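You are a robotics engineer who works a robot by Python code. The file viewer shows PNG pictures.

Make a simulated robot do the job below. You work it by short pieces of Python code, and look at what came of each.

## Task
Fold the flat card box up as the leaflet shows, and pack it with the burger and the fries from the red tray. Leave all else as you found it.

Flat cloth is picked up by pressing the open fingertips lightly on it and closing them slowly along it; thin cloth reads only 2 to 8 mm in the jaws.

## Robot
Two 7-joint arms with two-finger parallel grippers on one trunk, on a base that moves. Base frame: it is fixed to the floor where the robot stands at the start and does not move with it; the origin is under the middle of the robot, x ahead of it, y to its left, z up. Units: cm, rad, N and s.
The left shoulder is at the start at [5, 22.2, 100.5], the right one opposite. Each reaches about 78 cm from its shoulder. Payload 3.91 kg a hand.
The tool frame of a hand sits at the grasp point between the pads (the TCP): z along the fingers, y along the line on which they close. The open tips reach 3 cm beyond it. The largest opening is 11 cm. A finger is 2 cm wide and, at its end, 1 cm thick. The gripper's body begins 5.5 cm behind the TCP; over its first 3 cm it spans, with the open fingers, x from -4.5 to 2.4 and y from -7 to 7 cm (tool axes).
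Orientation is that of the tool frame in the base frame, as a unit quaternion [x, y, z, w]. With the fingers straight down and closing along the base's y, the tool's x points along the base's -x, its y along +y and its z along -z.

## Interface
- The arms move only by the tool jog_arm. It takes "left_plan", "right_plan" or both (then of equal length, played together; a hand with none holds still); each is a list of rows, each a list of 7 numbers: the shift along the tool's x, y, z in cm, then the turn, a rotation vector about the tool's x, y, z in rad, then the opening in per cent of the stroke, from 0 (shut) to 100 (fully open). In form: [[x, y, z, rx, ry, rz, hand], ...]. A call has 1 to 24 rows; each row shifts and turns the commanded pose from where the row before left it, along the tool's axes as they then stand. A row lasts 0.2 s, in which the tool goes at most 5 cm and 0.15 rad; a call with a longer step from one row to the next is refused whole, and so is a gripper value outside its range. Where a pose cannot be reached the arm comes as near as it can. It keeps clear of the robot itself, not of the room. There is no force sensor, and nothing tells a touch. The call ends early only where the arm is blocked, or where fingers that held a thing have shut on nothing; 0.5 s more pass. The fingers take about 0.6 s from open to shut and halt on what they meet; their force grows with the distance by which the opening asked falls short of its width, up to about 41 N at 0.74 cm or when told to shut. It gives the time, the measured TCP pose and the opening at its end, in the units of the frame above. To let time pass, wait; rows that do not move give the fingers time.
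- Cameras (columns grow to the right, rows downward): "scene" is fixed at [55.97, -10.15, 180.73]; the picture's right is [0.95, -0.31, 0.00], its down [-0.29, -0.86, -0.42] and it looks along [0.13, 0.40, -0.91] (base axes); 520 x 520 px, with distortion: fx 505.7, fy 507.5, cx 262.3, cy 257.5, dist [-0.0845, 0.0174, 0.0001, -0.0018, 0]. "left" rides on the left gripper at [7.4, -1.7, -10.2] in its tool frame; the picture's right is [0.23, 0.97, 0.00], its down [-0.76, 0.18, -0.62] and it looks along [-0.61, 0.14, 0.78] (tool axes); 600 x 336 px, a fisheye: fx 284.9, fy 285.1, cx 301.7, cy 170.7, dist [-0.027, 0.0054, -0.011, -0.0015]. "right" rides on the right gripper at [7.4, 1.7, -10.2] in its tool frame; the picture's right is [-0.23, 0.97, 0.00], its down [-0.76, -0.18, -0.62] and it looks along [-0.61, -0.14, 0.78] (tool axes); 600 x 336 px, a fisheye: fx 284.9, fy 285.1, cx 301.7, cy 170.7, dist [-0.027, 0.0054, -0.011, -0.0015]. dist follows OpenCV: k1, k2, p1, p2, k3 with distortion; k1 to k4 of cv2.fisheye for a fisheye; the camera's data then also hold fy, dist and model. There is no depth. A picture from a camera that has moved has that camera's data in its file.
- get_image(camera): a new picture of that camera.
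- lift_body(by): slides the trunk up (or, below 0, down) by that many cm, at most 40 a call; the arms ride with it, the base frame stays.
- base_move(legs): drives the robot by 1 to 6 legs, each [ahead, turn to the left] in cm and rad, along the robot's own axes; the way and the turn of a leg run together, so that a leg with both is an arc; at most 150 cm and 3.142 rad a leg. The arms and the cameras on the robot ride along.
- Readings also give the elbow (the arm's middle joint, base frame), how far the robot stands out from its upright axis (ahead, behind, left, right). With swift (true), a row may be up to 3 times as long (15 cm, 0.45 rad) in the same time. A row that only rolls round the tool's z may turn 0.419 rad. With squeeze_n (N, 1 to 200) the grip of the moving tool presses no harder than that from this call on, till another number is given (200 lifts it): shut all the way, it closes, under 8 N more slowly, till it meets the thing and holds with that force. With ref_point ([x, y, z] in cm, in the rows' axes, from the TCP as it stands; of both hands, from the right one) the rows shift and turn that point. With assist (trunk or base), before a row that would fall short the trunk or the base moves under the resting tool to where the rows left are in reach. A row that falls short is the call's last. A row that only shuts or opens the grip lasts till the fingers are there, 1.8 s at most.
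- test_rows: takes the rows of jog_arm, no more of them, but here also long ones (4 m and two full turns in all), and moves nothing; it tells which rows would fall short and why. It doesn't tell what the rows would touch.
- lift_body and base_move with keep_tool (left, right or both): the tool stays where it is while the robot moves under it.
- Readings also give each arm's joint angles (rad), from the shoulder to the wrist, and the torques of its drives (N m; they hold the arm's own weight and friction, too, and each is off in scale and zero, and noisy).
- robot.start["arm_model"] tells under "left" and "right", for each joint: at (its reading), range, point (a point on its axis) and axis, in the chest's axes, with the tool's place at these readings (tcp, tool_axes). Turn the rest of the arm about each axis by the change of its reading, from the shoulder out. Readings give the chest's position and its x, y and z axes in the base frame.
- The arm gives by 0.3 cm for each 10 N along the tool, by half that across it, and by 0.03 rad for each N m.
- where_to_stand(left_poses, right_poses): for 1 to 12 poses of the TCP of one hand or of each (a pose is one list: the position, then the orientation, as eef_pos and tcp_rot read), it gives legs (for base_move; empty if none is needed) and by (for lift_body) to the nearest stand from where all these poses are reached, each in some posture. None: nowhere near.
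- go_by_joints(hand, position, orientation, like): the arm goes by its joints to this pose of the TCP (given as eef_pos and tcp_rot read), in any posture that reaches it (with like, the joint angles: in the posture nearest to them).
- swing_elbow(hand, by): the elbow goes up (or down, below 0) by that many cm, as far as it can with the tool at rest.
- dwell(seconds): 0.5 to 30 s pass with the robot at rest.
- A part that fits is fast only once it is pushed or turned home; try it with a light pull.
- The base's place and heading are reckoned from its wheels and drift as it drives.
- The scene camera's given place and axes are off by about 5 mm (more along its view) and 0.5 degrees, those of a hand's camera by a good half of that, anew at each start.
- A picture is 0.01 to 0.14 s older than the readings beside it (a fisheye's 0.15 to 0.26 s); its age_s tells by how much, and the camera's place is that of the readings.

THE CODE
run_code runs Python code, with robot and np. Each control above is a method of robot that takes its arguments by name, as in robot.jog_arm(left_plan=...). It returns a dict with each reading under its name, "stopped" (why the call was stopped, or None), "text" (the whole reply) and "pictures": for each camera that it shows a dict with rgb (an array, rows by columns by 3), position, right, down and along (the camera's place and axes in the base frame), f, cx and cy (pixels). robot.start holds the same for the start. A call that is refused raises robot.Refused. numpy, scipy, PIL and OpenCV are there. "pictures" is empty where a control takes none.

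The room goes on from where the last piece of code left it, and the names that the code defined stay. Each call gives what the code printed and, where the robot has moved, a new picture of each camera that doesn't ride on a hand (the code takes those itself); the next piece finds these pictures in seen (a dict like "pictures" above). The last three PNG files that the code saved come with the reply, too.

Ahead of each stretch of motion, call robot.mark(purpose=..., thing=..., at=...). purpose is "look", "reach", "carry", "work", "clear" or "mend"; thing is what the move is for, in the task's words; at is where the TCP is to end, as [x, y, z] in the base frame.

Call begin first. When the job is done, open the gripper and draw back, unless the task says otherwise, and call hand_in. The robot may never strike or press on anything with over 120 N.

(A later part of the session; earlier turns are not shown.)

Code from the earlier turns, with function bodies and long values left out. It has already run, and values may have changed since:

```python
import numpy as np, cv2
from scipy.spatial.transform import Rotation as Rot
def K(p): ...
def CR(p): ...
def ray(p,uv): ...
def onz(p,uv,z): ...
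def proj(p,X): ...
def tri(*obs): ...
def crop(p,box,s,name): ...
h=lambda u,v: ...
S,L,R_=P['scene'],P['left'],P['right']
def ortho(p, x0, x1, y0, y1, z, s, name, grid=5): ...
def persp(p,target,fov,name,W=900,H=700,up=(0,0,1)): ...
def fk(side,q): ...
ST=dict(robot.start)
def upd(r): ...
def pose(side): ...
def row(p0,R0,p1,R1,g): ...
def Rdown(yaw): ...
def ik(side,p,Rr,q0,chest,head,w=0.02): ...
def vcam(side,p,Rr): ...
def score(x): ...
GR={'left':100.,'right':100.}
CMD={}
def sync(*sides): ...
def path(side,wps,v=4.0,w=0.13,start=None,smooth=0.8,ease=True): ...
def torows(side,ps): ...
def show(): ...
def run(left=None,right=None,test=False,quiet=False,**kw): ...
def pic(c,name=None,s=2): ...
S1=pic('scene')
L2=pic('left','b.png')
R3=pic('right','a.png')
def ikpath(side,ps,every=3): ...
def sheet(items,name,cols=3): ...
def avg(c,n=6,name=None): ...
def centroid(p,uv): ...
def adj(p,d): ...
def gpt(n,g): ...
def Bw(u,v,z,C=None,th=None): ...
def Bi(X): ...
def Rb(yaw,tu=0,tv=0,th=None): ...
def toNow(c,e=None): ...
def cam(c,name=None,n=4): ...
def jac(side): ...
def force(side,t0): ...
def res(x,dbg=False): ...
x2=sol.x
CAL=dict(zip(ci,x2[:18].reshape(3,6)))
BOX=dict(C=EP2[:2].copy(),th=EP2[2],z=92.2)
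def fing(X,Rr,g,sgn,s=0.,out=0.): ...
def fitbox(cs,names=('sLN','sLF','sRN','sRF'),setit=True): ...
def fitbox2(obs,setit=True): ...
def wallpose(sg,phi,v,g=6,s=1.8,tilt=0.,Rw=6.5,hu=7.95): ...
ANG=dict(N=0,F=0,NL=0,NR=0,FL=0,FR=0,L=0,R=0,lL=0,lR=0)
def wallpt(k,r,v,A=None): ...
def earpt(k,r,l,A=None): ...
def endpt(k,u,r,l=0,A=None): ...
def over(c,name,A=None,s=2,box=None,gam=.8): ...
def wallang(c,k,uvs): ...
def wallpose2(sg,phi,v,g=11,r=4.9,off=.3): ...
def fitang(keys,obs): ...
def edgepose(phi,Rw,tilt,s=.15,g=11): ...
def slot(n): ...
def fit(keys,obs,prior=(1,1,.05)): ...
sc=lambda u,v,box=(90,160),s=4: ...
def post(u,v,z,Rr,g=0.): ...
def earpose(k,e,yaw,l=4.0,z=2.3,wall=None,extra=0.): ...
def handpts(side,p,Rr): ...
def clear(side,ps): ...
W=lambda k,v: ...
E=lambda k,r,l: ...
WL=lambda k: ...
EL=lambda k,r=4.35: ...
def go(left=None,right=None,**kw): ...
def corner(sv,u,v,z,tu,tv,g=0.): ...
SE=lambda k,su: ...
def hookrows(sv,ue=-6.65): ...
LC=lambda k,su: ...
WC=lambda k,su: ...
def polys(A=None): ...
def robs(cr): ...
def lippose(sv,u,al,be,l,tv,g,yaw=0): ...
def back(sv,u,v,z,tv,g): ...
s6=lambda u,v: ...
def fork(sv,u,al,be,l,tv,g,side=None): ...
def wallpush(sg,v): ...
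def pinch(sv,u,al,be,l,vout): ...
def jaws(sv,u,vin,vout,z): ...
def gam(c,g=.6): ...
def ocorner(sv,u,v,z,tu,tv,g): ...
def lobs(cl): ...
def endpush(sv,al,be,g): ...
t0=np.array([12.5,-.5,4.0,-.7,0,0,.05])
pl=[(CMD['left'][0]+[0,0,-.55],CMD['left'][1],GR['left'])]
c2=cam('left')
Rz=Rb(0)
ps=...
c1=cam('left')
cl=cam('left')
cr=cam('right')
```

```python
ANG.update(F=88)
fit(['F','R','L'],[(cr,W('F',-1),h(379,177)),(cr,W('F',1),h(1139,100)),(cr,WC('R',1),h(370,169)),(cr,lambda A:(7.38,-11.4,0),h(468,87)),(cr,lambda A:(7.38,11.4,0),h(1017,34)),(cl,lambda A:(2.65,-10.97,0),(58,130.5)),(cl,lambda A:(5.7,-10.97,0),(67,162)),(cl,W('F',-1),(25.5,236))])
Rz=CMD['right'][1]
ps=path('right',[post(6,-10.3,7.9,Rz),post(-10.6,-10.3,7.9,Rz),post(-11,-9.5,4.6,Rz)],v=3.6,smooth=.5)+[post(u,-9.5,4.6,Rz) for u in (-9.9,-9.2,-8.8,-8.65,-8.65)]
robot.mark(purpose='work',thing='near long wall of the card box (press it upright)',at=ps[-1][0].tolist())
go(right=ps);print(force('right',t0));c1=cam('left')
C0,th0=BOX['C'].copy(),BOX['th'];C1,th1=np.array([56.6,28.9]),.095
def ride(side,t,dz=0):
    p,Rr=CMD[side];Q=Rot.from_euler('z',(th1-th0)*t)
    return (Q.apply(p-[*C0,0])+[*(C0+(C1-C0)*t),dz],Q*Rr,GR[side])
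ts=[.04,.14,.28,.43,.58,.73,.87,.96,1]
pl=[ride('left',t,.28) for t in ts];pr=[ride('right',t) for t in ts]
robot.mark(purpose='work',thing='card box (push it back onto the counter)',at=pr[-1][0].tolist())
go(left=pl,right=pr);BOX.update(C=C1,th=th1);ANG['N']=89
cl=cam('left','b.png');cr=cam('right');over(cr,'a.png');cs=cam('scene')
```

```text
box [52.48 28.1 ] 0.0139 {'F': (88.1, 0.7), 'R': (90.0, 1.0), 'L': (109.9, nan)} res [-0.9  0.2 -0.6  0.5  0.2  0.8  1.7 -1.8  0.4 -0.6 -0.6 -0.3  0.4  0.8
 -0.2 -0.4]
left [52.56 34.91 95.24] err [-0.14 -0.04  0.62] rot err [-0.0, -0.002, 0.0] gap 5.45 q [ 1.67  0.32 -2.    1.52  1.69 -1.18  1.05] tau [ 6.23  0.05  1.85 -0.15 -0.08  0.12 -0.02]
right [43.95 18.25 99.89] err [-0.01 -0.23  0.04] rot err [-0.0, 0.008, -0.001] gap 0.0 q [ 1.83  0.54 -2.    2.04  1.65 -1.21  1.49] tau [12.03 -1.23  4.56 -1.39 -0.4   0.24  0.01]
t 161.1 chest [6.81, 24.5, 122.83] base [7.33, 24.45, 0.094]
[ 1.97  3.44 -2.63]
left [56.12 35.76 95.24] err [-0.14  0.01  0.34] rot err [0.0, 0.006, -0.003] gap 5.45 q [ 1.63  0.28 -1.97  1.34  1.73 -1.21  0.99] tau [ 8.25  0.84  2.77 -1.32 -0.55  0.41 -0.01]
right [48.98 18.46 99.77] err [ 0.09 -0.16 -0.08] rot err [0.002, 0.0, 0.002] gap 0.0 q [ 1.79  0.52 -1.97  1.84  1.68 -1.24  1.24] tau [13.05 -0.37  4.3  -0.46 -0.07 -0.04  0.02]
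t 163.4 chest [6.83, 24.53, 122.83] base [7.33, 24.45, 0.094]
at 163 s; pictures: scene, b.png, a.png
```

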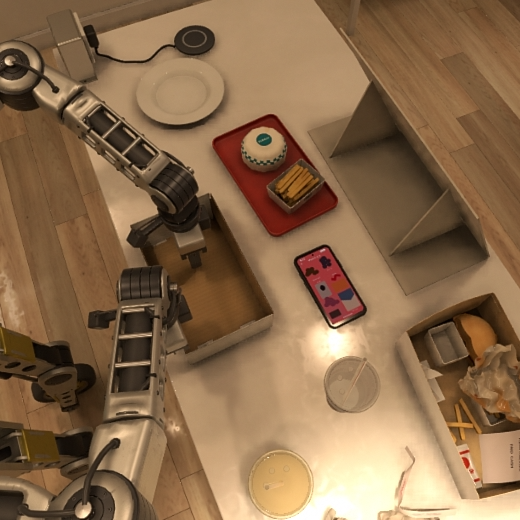

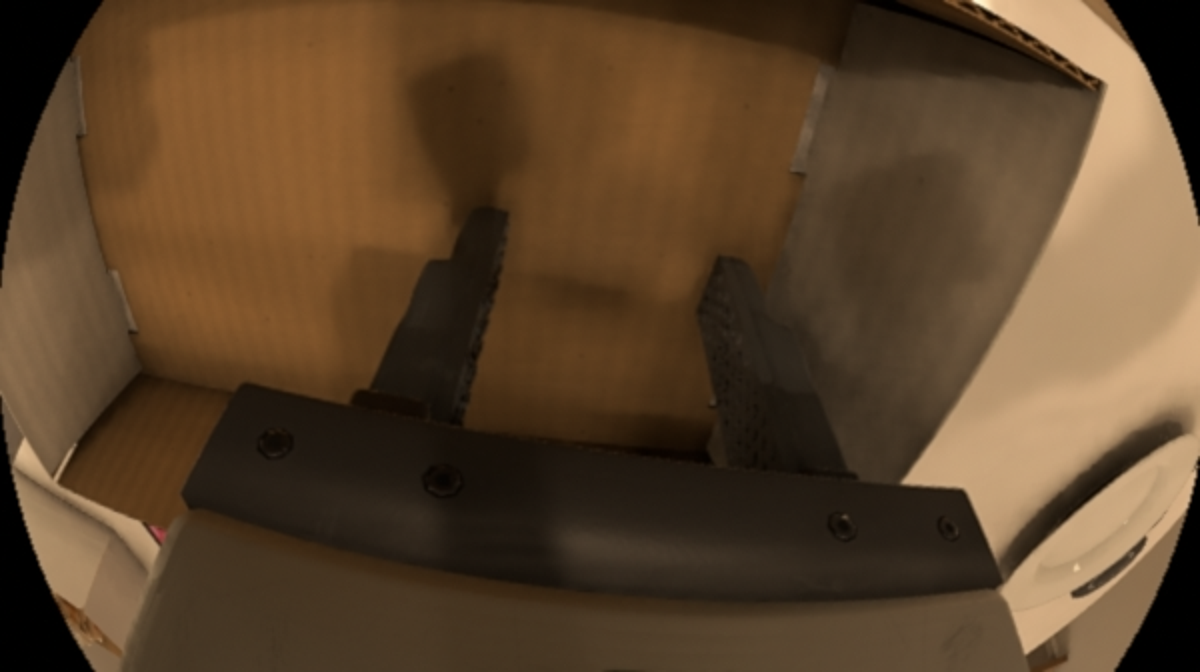

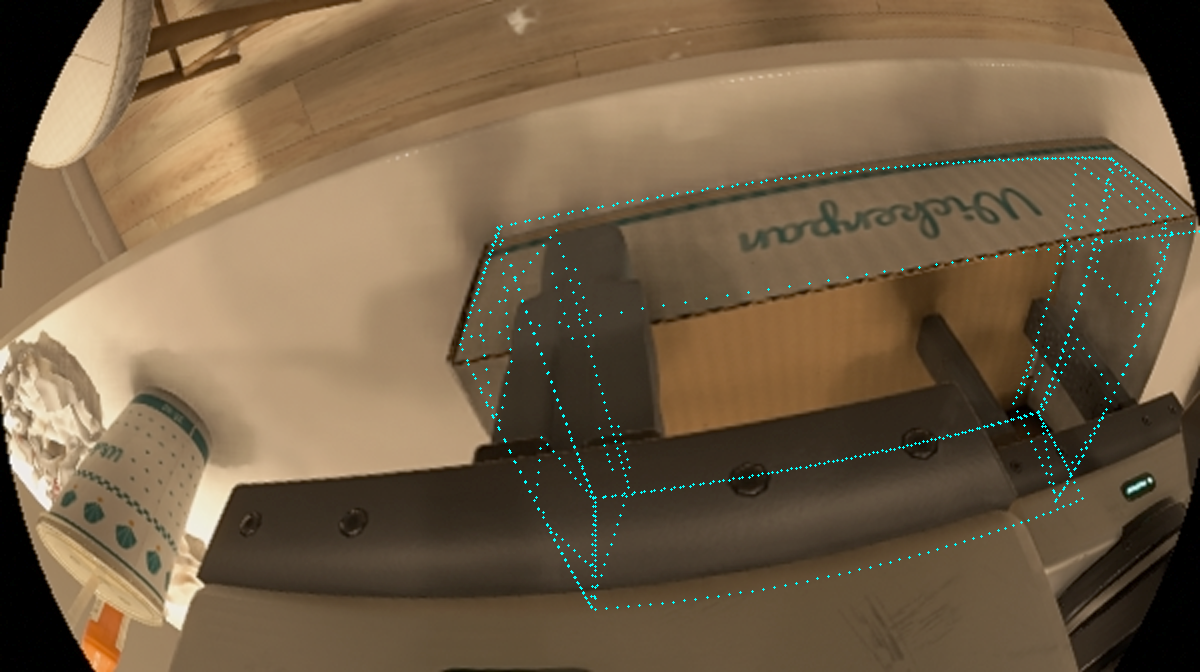

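```python
ANG.update(L=88,R=88)
S1n=toNow(adj(S1,CAL['scene']));R3n=toNow(adj(R3,CAL['right']),x2[21:24]);L2n=toNow(adj(L2,CAL['left']))
print('sticker',tri((S1n,h(528,279)),(R3n,h(556,244)),(L2n,h(630,411))))
FC=[]
for a,b in (((601,317),(662,109)),((650,363),(736,200)),((580,414),(676,245)),((533,372),(602,157))): print(tri((S1n,h(*a)),(R3n,h(*b))))
for a,b in (((601,317),(602,157)),((650,363),(662,109)),((580,414),(736,200)),((533,372),(676,245))): X=tri((S1n,h(*a)),(R3n,h(*b)));print(X);FC.append(X[0])
sheet([(S1,(230,115,335,220),7),(R3,(245,45,375,150),6)],'a.png',2)
sheet([(L2,(240,160,345,225),8),(R_,(495,150,580,230),8)],'b.png',2)
```

```text
sticker (array([76.19, 53.11, 97.7 ]), [0.2, 0.0, 0.2])
(array([ 82.84,  42.27, 101.98]), [14.6, 18.5])
(array([ 80.03,  35.76, 107.31]), [11.1, 14.8])
(array([75.32, 41.12, 94.31]), [15.3, 17.1])
(array([79.44, 53.84, 76.59]), [9.9, 9.8])
(array([82.38, 47.72, 95.83]), [0.4, 0.5])
(array([85.39, 41.74, 94.89]), [0.6, 0.7])
(array([76.59, 37.39, 96.17]), [0.1, 0.1])
(array([73.68, 43.22, 96.24]), [0.2, 0.2])
at 163 s; pictures: a.png, b.png
```

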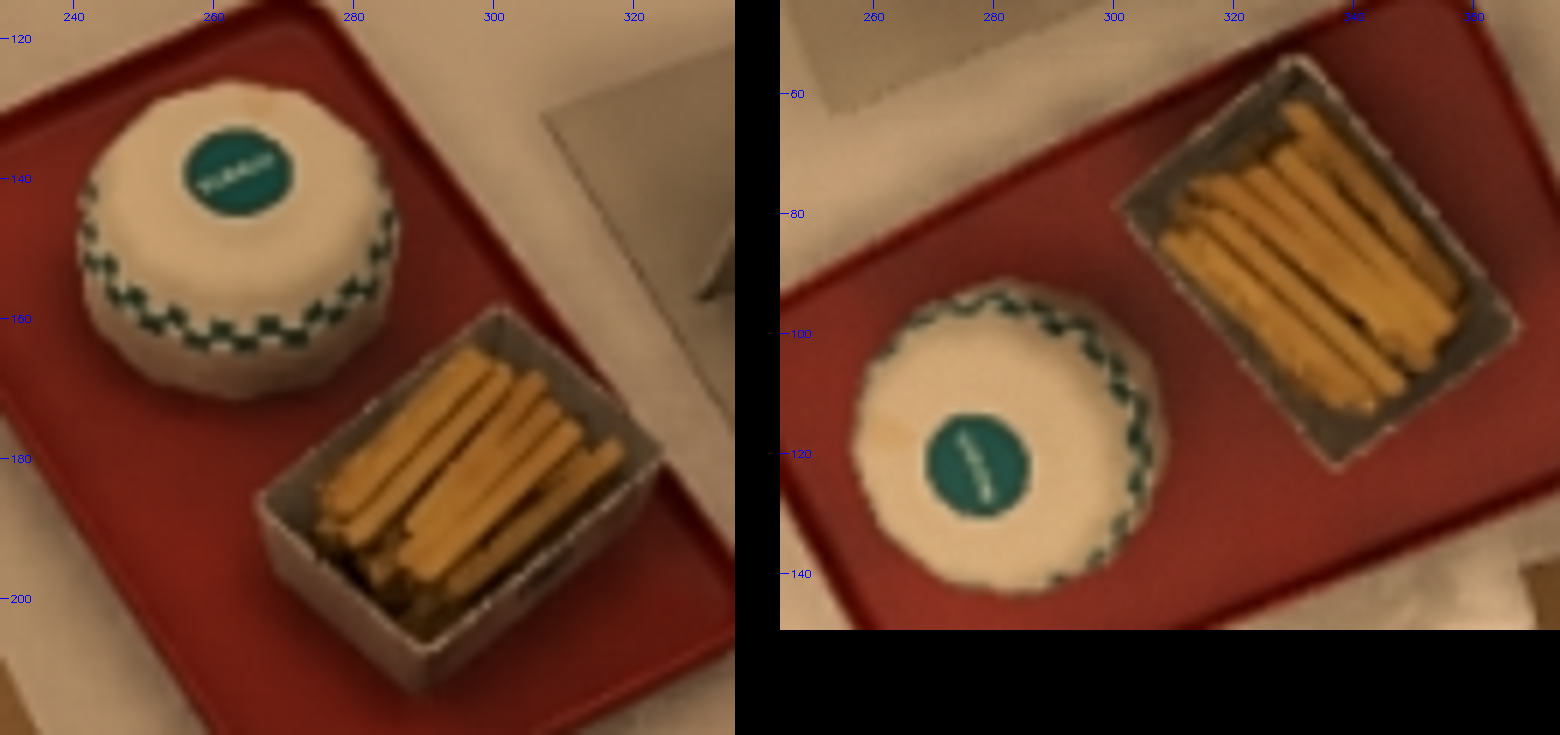

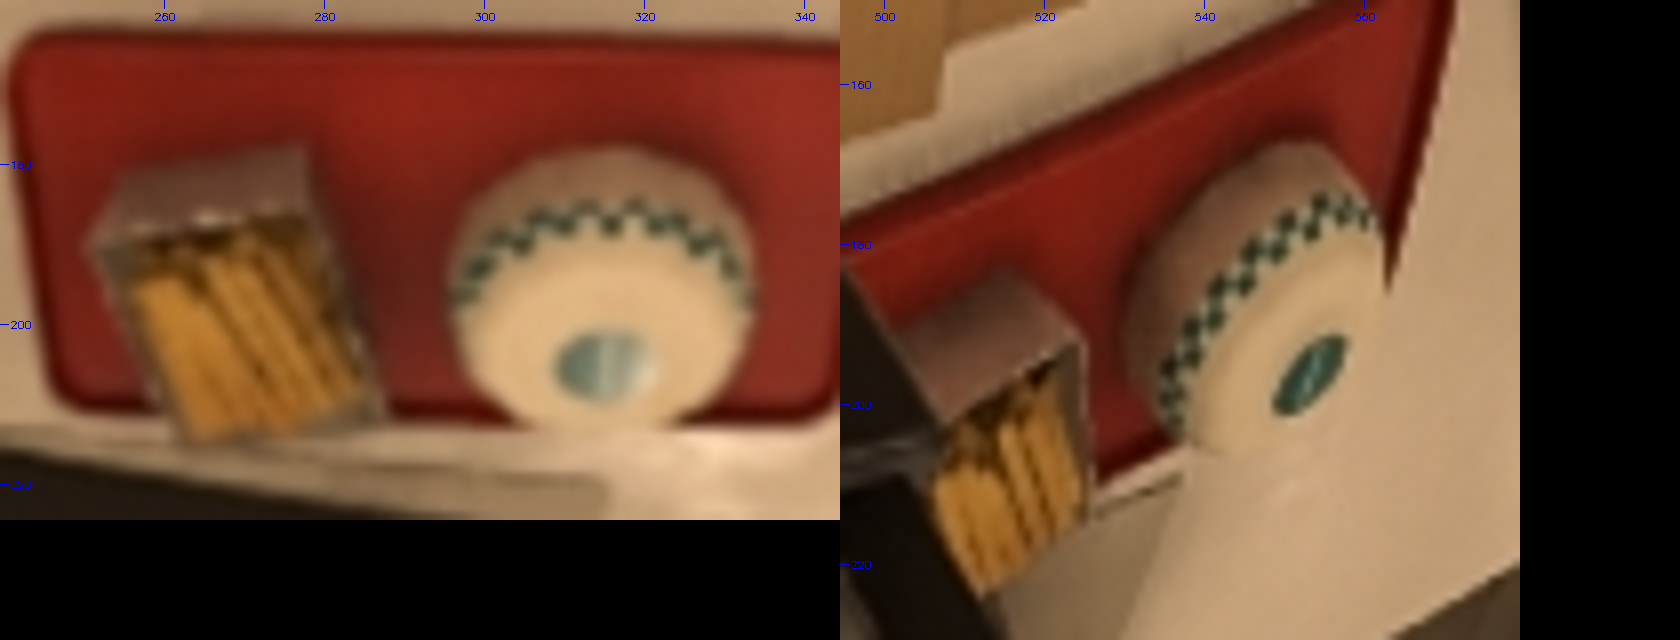

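```python
for s in ['left','right']:
    p,R=pose(s); print(s,p,R.as_matrix().round(3))
print(BOX, GR)
print({k:v for k,v in ST.items() if k not in('pictures','text','arm_model')})
S=cam('scene','s.png'); L=cam('left','l.png'); Rr=cam('right','r.png')
```

```text
left [56.12 35.76 95.24] [[-1.   -0.07  0.  ]
 [-0.07  1.    0.  ]
 [-0.   -0.   -1.  ]]
right [48.98 18.46 99.77] [[-0.99 -0.12  0.  ]
 [-0.12  0.99 -0.  ]
 [ 0.   -0.   -1.  ]]
{'C': array([56.6, 28.9]), 'th': 0.095, 'z': 92.2} {'left': 50.0, 'right': 0.0}
{'stopped': None, 'time_s': 163.4, 'left_eef_pos': [56.12, 35.76, 95.24], 'left_tcp_rot': [-0.035, 0.999, 0.0, 0.001], 'left_finger_gap': 5.45, 'left_joint angles': [1.634, 0.281, -1.972, 1.339, 1.726, -1.211, 0.993], 'left_joint torques': [8.25, 0.84, 2.77, -1.32, -0.55, 0.41, -0.01], 'left_elbow': [38.16, 56.31, 123.91], 'right_eef_pos': [48.98, 18.46, 99.77], 'right_tcp_rot': [-0.058, 0.998, -0.001, 0.0], 'right_finger_gap': 0.0, 'right_joint angles': [1.789, 0.517, -1.974, 1.841, 1.684, -1.243, 1.243], 'right_joint torques': [13.05, -0.37, 4.3, -0.46, -0.07, -0.04, 0.02], 'right_elbow': [41.31, -7.77, 128.1], 'trunk travel left (down, up)': [-47.1, 1.1], 'robot x, y, heading': [7.33, 24.45, 0.094], 'stands out': [54.7, 29.3, 35.9, 41.9], 'chest position': [6.83, 24.53, 122.83], 'chest axes': [[0.9957, 0.0924, 0.001], [-0.0924, 0.9957, 0.0], [-0.001, -0.0001, 1.0]], "right joints allow a turn about the tool's z of": [1.745, -4.189], "left joints allow a turn about the tool's z of": [4.014, -2.094], 'left hand out of reach, approached as far as the arm can': 'row 10 (row 10: joint 4 at its end (1 is at the shoulder); short by 0.5 cm and 0.0 rad)', 'stopped in row 2 (right hand)': 'the held thing left the tool; the commanded pose is now the measured one'}
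at 163 s; pictures: s.png, l.png, r.png
```

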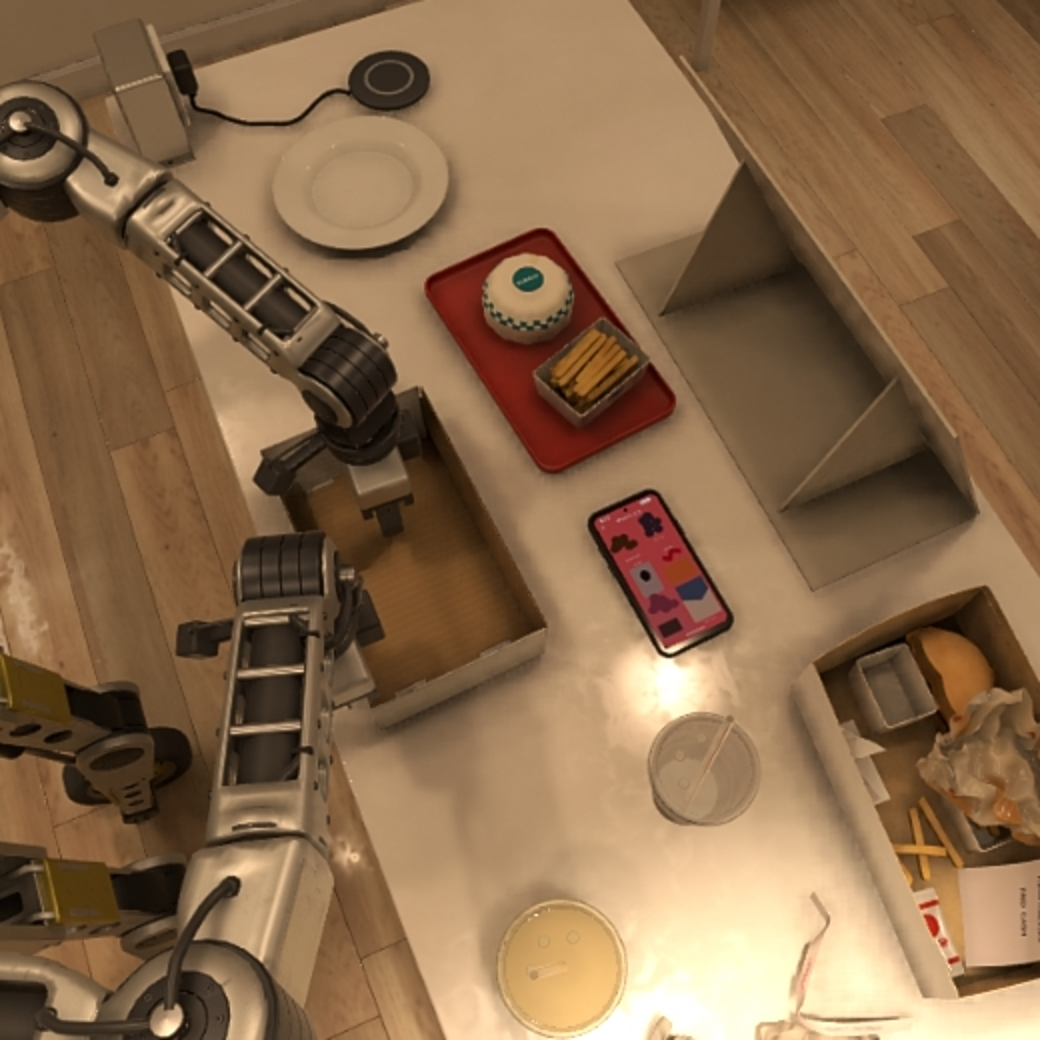

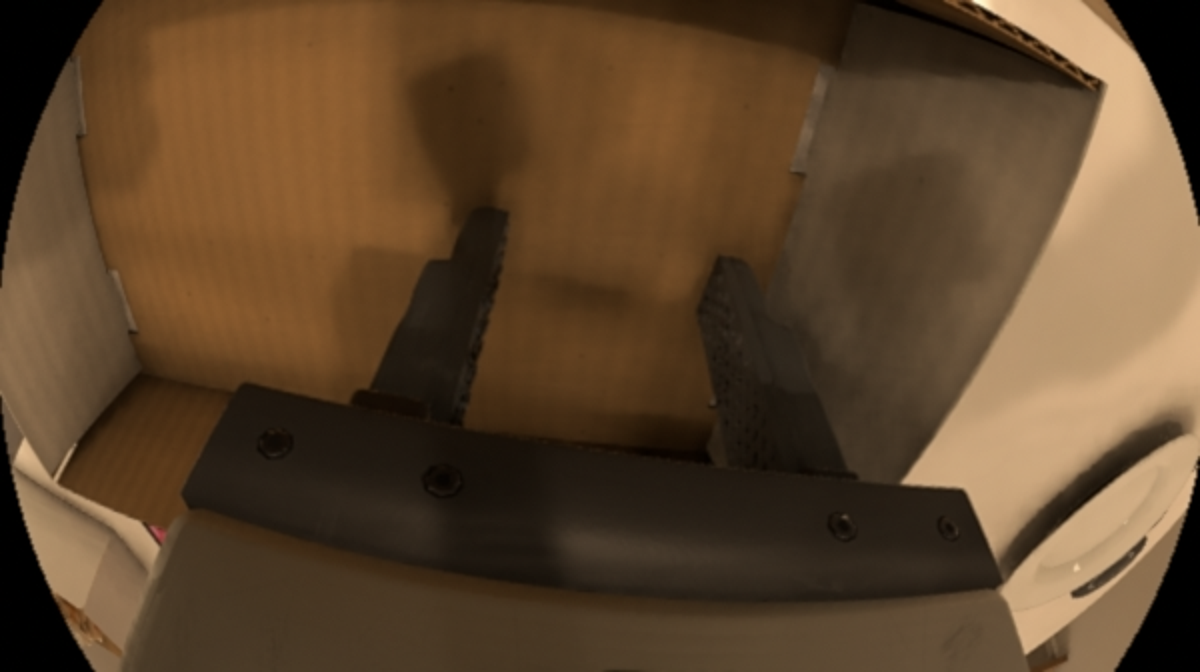

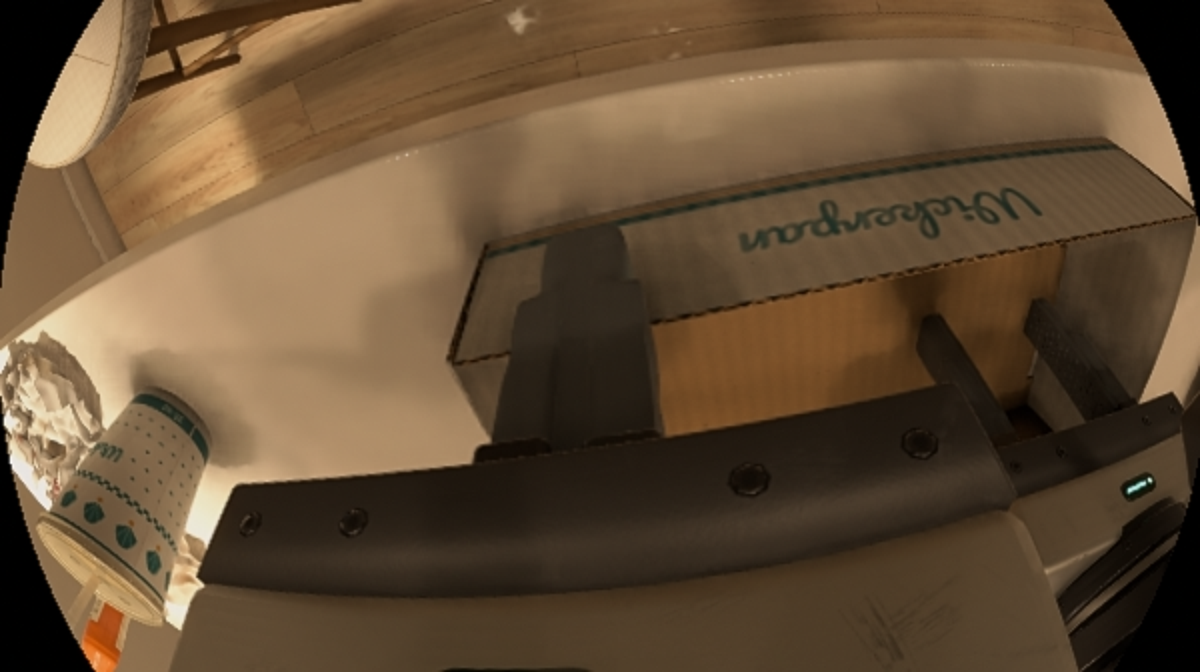

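```python
ortho(S,64,94,30,64,93.5,28,'o1.png')
ortho(S,64,94,30,64,96.1,28,'o2.png')
hd=0.094
for d,turn in [(14,0),(14,-0.05),(12,-0.09)]:
    h2=hd+turn; hm=hd+turn/2
    ch=np.array([6.83+d*np.cos(hm),24.53+d*np.sin(hm),122.8])
    q=np.array(ST['left_joint angles'])
    print('drive',d,turn,ch)
    for p,yaw in [((76.2,53.1,106),-38),((76.2,53.1,95.8),-38),((55.8,34.4,105),-50),((55.8,34.4,95.6),-50),((79.5,42.5,105),27),((79.5,42.5,96),27),((57.3,23.5,105),8),((57.3,23.5,96),8)]:
        o=ik('left',np.array(p,float),Rdown(yaw),q,ch,h2)
        print(p,yaw,o)
        q=o[0] if isinstance(o,tuple) else o
print([ (j['range']) for j in robot.start['arm_model']['left']['joints']] if 'joints' in robot.start['arm_model']['left'] else robot.start['arm_model']['left'])
```

```text
drive 14 0 [ 20.77  25.84 122.8 ]
(76.2, 53.1, 106) -38 (array([ 1.75,  0.49, -1.86,  1.04,  1.81, -1.48, -0.24]), np.float64(5.0256069236436904e-05), np.float64(0.5274545665161661), array([ 49.23,  63.17, 127.14]))
(76.2, 53.1, 95.8) -38 (array([ 1.57,  0.46, -1.9 ,  1.  ,  1.76, -1.3 , -0.25]), np.float64(4.123982365206223e-06), np.float64(0.6641091475750607), array([ 49.94,  62.53, 122.22]))
(55.8, 34.4, 105) -50 (array([ 1.84,  0.45, -1.81,  2.  ,  1.74, -1.36,  0.54]), np.float64(0.0001127433420939546), np.float64(0.5164728631466544), array([ 49.35,  61.97, 129.63]))
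(55.8, 34.4, 95.6) -50 (array([ 1.66,  0.4 , -1.95,  1.96,  1.52, -1.22,  0.58]), np.float64(8.748016052288123e-06), np.float64(0.5561447767123442), array([ 50.66,  60.99, 124.61]))
(79.5, 42.5, 105) 27 (array([ 1.67,  0.15, -1.8 ,  0.73,  1.8 , -1.51,  0.94]), np.float64(8.444851630978396e-05), np.float64(0.49951682727426827), array([ 52.91,  53.67, 125.37]))
(79.5, 42.5, 96) 27 (array([ 1.52,  0.12, -1.84,  0.66,  1.75, -1.36,  0.91]), np.float64(5.7064185342374375e-06), np.float64(0.5170750084488589), array([ 53.1 ,  52.73, 120.62]))
(57.3, 23.5, 105) 8 (array([ 1.76,  0.08, -1.73,  1.69,  1.75, -1.41,  1.62]), np.float64(0.00012567499135981744), np.float64(0.48512477495973083), array([ 52.81,  51.71, 128.22]))
(57.3, 23.5, 96) 8 (array([ 1.61,  0.05, -1.87,  1.65,  1.59, -1.27,  1.64]), np.float64(6.121791658836207e-06), np.float64(0.4521243220930106), array([ 53.39,  50.84, 123.42]))
drive 14 -0.05 [ 20.8  25.5 122.8]
(76.2, 53.1, 106) -38 (array([ 1.77,  0.59, -1.87,  1.12,  1.8 , -1.47, -0.21]), np.float64(4.3547632027033663e-05), np.float64(0.5342932888134011), array([ 49.55,  63.95, 127.35]))
(76.2, 53.1, 95.8) -38 (array([ 1.59,  0.56, -1.92,  1.08,  1.75, -1.28, -0.22]), np.float64(4.3254693170566766e-06), np.float64(0.648461986753367), array([ 50.36,  63.32, 122.62]))
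(55.8, 34.4, 105) -50 (array([ 1.85,  0.52, -1.83,  2.05,  1.74, -1.36,  0.57]), np.float64(7.691535339956183e-05), np.float64(0.46317973511004595), array([ 50.1 ,  62.1 , 129.79]))
(55.8, 34.4, 95.6) -50 (array([ 1.67,  0.47, -1.97,  2.01,  1.5 , -1.21,  0.61]), np.float64(9.311644047705964e-06), np.float64(0.503500780148689), array([ 51.51,  61.06, 124.81]))
(79.5, 42.5, 105) 27 (array([ 1.69,  0.26, -1.82,  0.85,  1.8 , -1.49,  0.99]), np.float64(6.552707521265406e-05), np.float64(0.518536176523734), array([ 53.6,  55.1, 125.9]))
(79.5, 42.5, 96) 27 (array([ 1.54,  0.24, -1.86,  0.8 ,  1.76, -1.34,  0.97]), np.float64(4.016551293291516e-06), np.float64(0.6377538854556796), array([ 53.91,  54.3 , 121.27]))
(57.3, 23.5, 105) 8 (array([ 1.78,  0.15, -1.75,  1.75,  1.75, -1.39,  1.66]), np.float64(0.00012328385206168804), np.float64(0.5539303317000553), array([ 53.8 ,  51.77, 128.71]))
(57.3, 23.5, 96) 8 (array([ 1.63,  0.12, -1.89,  1.71,  1.59, -1.26,  1.68]), np.float64(6.4898384591641245e-06), np.float64(0.5187328439707087), array([ 54.48,  50.82, 123.9 ]))
drive 12 -0.09 [ 18.82  25.12 122.8 ]
(76.2, 53.1, 106) -38 (array([ 1.76,  0.6 , -1.88,  1.04,  1.81, -1.48, -0.26]), np.float64(4.9634982655195535e-05), np.float64(0.5247244369436048), array([ 49.01,  62.59, 127.07]))
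(76.2, 53.1, 95.8) -38 (array([ 1.58,  0.57, -1.91,  0.99,  1.77, -1.29, -0.27]), np.float64(4.250027815024736e-06), np.float64(0.6539749529239471), array([ 49.76,  61.91, 122.31]))
(55.8, 34.4, 105) -50 (array([ 1.85,  0.57, -1.84,  2.02,  1.74, -1.37,  0.52]), np.float64(4.414552258280053e-05), np.float64(0.49621067779837613), array([ 48.89,  61.88, 129.55]))
(55.8, 34.4, 95.6) -50 (array([ 1.67,  0.53, -1.97,  1.98,  1.51, -1.21,  0.57]), np.float64(8.832731219058249e-06), np.float64(0.5361140504840094), array([ 50.26,  60.85, 124.74]))
(79.5, 42.5, 105) 27 (array([ 1.68,  0.27, -1.82,  0.75,  1.8 , -1.5 ,  0.93]), np.float64(8.243050348117436e-05), np.float64(0.5043415393746447), array([ 52.81,  53.4 , 125.5 ]))
(79.5, 42.5, 96) 27 (array([ 1.52,  0.23, -1.85,  0.68,  1.77, -1.35,  0.9 ]), np.float64(5.355365192446101e-06), np.float64(0.6347562938823645), array([ 53.04,  52.48, 120.82]))
(57.3, 23.5, 105) 8 (array([ 1.78,  0.21, -1.76,  1.72,  1.75, -1.4 ,  1.62]), np.float64(8.683645168813272e-05), np.float64(0.6072279703704215), array([ 52.68,  51.64, 128.54]))
(57.3, 23.5, 96) 8 (array([ 1.63,  0.17, -1.89,  1.69,  1.59, -1.26,  1.64]), np.float64(6.238788788690055e-06), np.float64(0.5740750669215421), array([ 53.35,  50.72, 123.78]))
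{'at': [-0.18483, 2.3246, 0.54454, 1.35787, 2.28341, -1.92929, 0.20752], 'range': [[-1.15192, 2.96706], [-0.40143, 2.56563], [-2.56563, 2.56563], [0.03491, 2.51327], [-2.86234, 2.86234], [-2.00713, 2.00713], [-3.00197, 3.00197]], 'point': [[5.0, 15.78, 0.0], [5.0, 22.22, 0.0], [6.12, 28.73, 6.01], [10.56, 43.21, 20.45], [18.87, 43.01, 24.91], [36.81, 39.25, 31.8], [36.81, 39.25, 26.3]], 'axis': [[0.0, -1.0, 0.0], [0.983, 0.0, -0.1837], [-0.1257, -0.7291, -0.6727], [0.3946, 0.5854, -0.7082], [-0.9162, 0.1924, -0.3515], [-0.2054, -0.9787, -0.0003], [-0.0007, -0.0002, 1.0]], 'slides': [False, False, False, False, False, False, False], 'tcp': [36.82, 39.25, 12.8], 'tool_axes': [[-1.0, -0.0007, -0.0007], [-0.0007, 1.0, 0.0002], [0.0007, 0.0002, -1.0]]}
at 163 s; pictures: o1.png, o2.png
```

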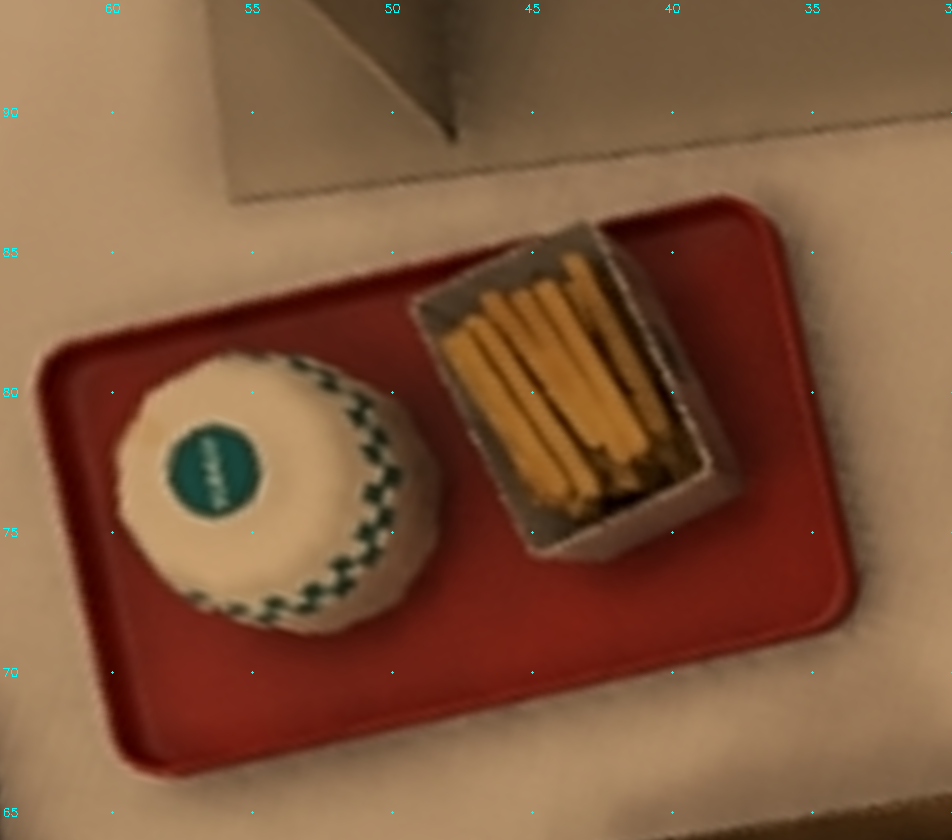

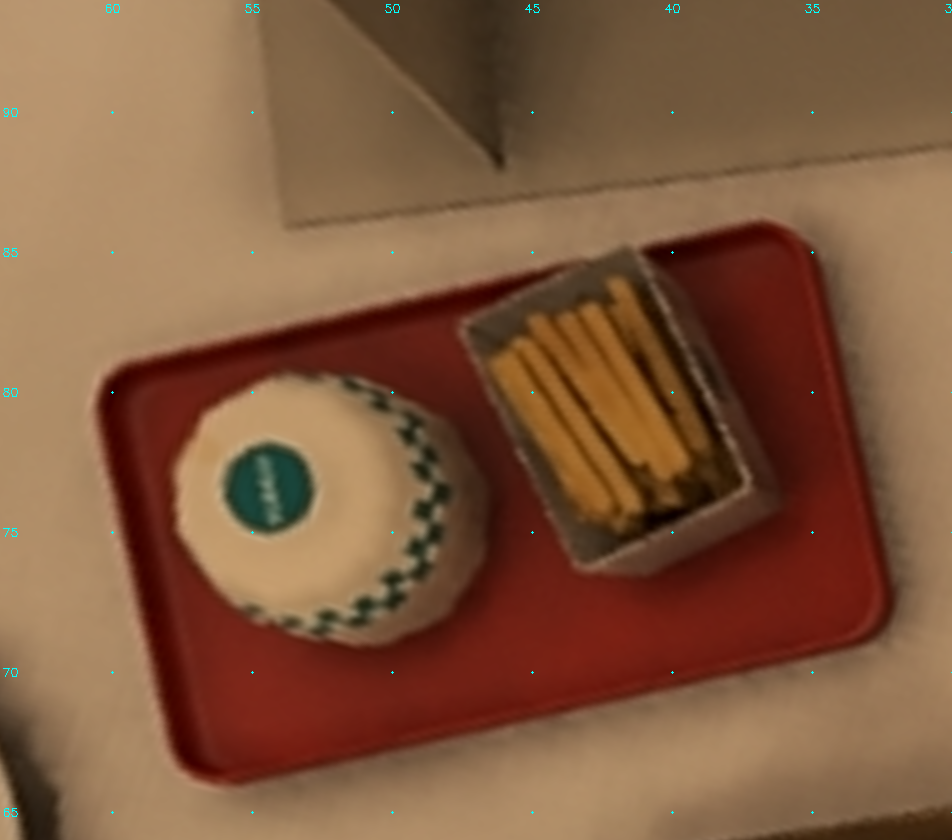

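```python
pl=path('left',[((56.12,35.6,104.0),Rdown(4),50),((58.0,41.0,106.0),Rdown(-10),70),((62.2,52.1,106.0),Rdown(-38),100)])
pr=path('right',[((47.2,18.2,100.2),Rdown(7),0),((45.5,15.5,105.0),Rdown(7),0),((40.0,4.0,109.0),Rdown(6),0)])
print(len(pl),len(pr))
robot.mark(purpose='clear',thing='folded card box',at=[62.2,52.1,106.0])
r=go(left=pl,right=pr)
S=cam('scene','s.png'); L=cam('left','l.png'); Rr=cam('right','r.png')
Sa,La,Ra=S,L,Rr
```

```text
10 7
left [ 62.22  52.19 106.1 ] err [0.02 0.09 0.1 ] rot err [0.003, 0.003, 0.001] gap 10.96 q [ 1.76  0.5  -1.87  1.05  1.82 -1.48 -0.25] tau [10.66 -0.72  3.86 -1.08  0.03 -0.08  0.06]
right [ 40.13   4.05 108.85] err [ 0.13  0.05 -0.15] rot err [0.0, -0.002, 0.001] gap 0.0 q [ 2.11  1.16 -1.96  2.34  1.8  -1.51  1.12] tau [ 7.85 -4.67  3.72 -0.97  0.08 -0.07  0.03]
t 166.3 chest [6.86, 24.52, 122.82] base [7.33, 24.45, 0.094]
at 166 s; pictures: scene, s.png, l.png, r.png
```

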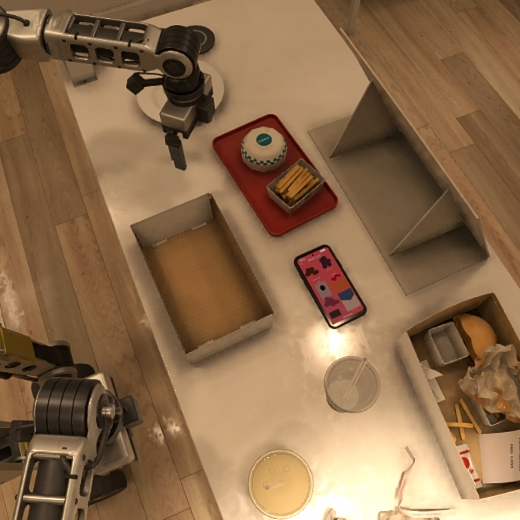

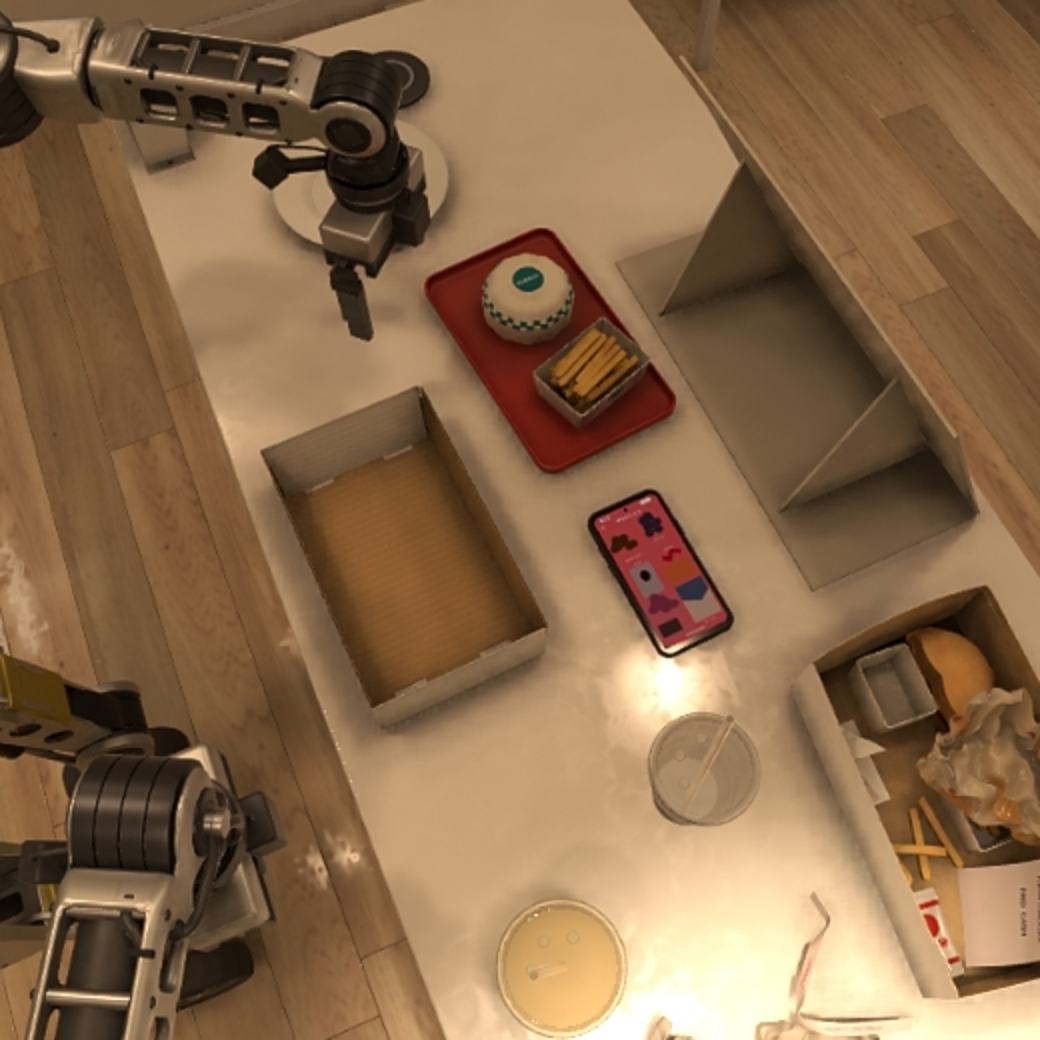

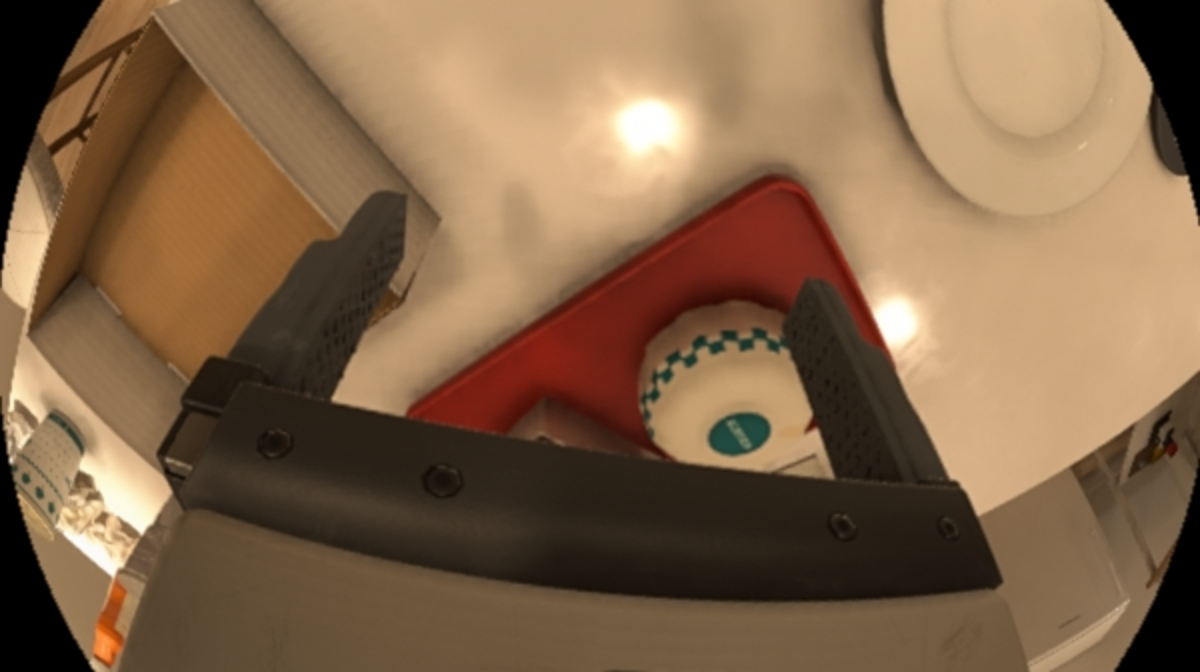

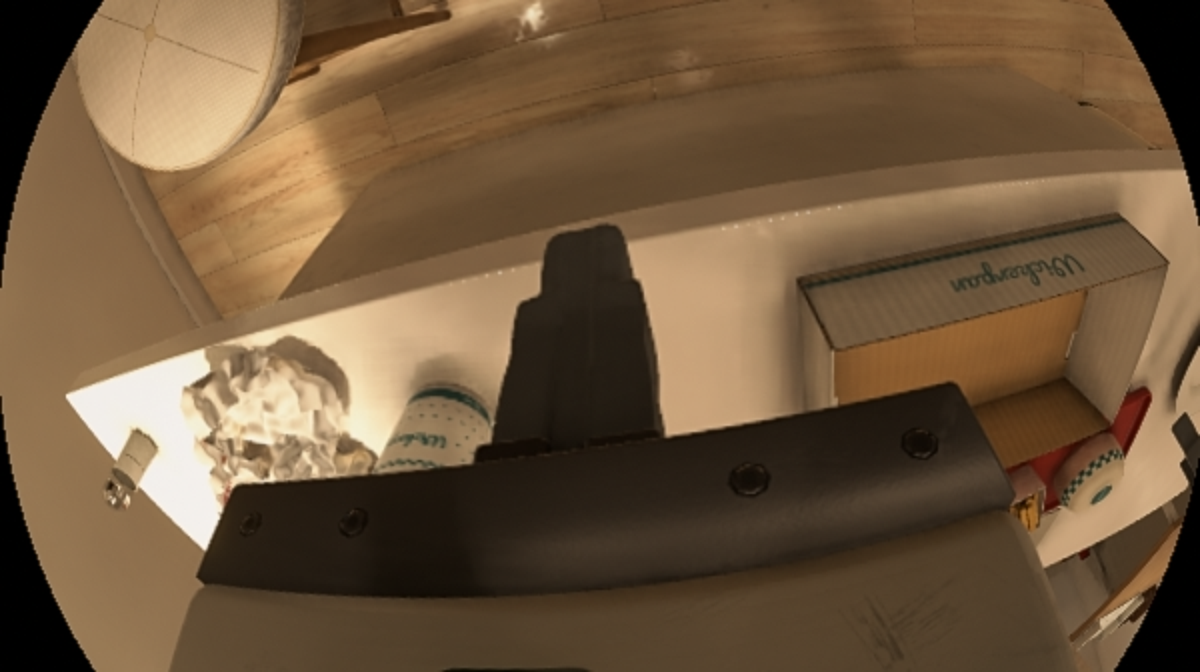

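```python
print('sticker',tri((Sa,h(528,279)),(La,h(738,433))), tri((Sa,h(528,279)),(La,h(738,433)),(Ra,h(1101,495))))
cs=[(263,452),(420,386),(547,627),(371,710)]
P=np.array([onz(Sa,h(*c),98.6) for c in cs]); print(P, P.mean(0))
print('near-left',tri((Sa,h(263,452)),(La,h(152,12)),(Ra,h(1167,263))))
print('near-right',tri((Sa,h(371,710)),(La,h(28,335)),(Ra,h(832,351))))
print('bottom corners', onz(Ra,h(798,278),92.0),onz(Ra,h(1117,214),92.0),onz(La,h(441,218),92.0),onz(Sa,h(383,727),92),onz(Sa,h(544,652),92))
robot.mark(purpose='reach',thing='burger',at=[76.2,53.2,106.0])
r=robot.base_move(legs=[[14,0]]); upd(r); print(r['stopped'], r['robot x, y, heading'], r['left_eef_pos'], r['right_eef_pos']); sync('left','right')
S=cam('scene','s.png'); L=cam('left','l.png'); Rr=cam('right','r.png')
Sb,Lb,Rb_=S,L,Rr
```

```text
sticker (array([76.05, 52.79, 98.04]), [0.6, 1.1]) (array([76.09, 52.75, 98.07]), [0.5, 1.4, 0.5])
[[46.85 40.88 98.6 ]
 [62.48 43.46 98.6 ]
 [66.74 17.14 98.6 ]
 [50.79 14.57 98.6 ]] [56.72 29.01 98.6 ]
near-left (array([46.64, 40.89, 98.72]), [1.3, 2.8, 0.2])
near-right (array([50.7 , 14.46, 98.76]), [0.8, 1.1, 1.0])
bottom corners [50.83 14.45 92.  ] [46.77 41.35 92.  ] [62.15 43.32 92.  ] [50.95 14.67 92.  ] [66.56 17.05 92.  ]
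None [21.19, 25.69, 0.091] [76.41, 53.65, 105.96] [54.25, 5.39, 108.9]
at 168 s; pictures: scene, s.png, l.png, r.png
```

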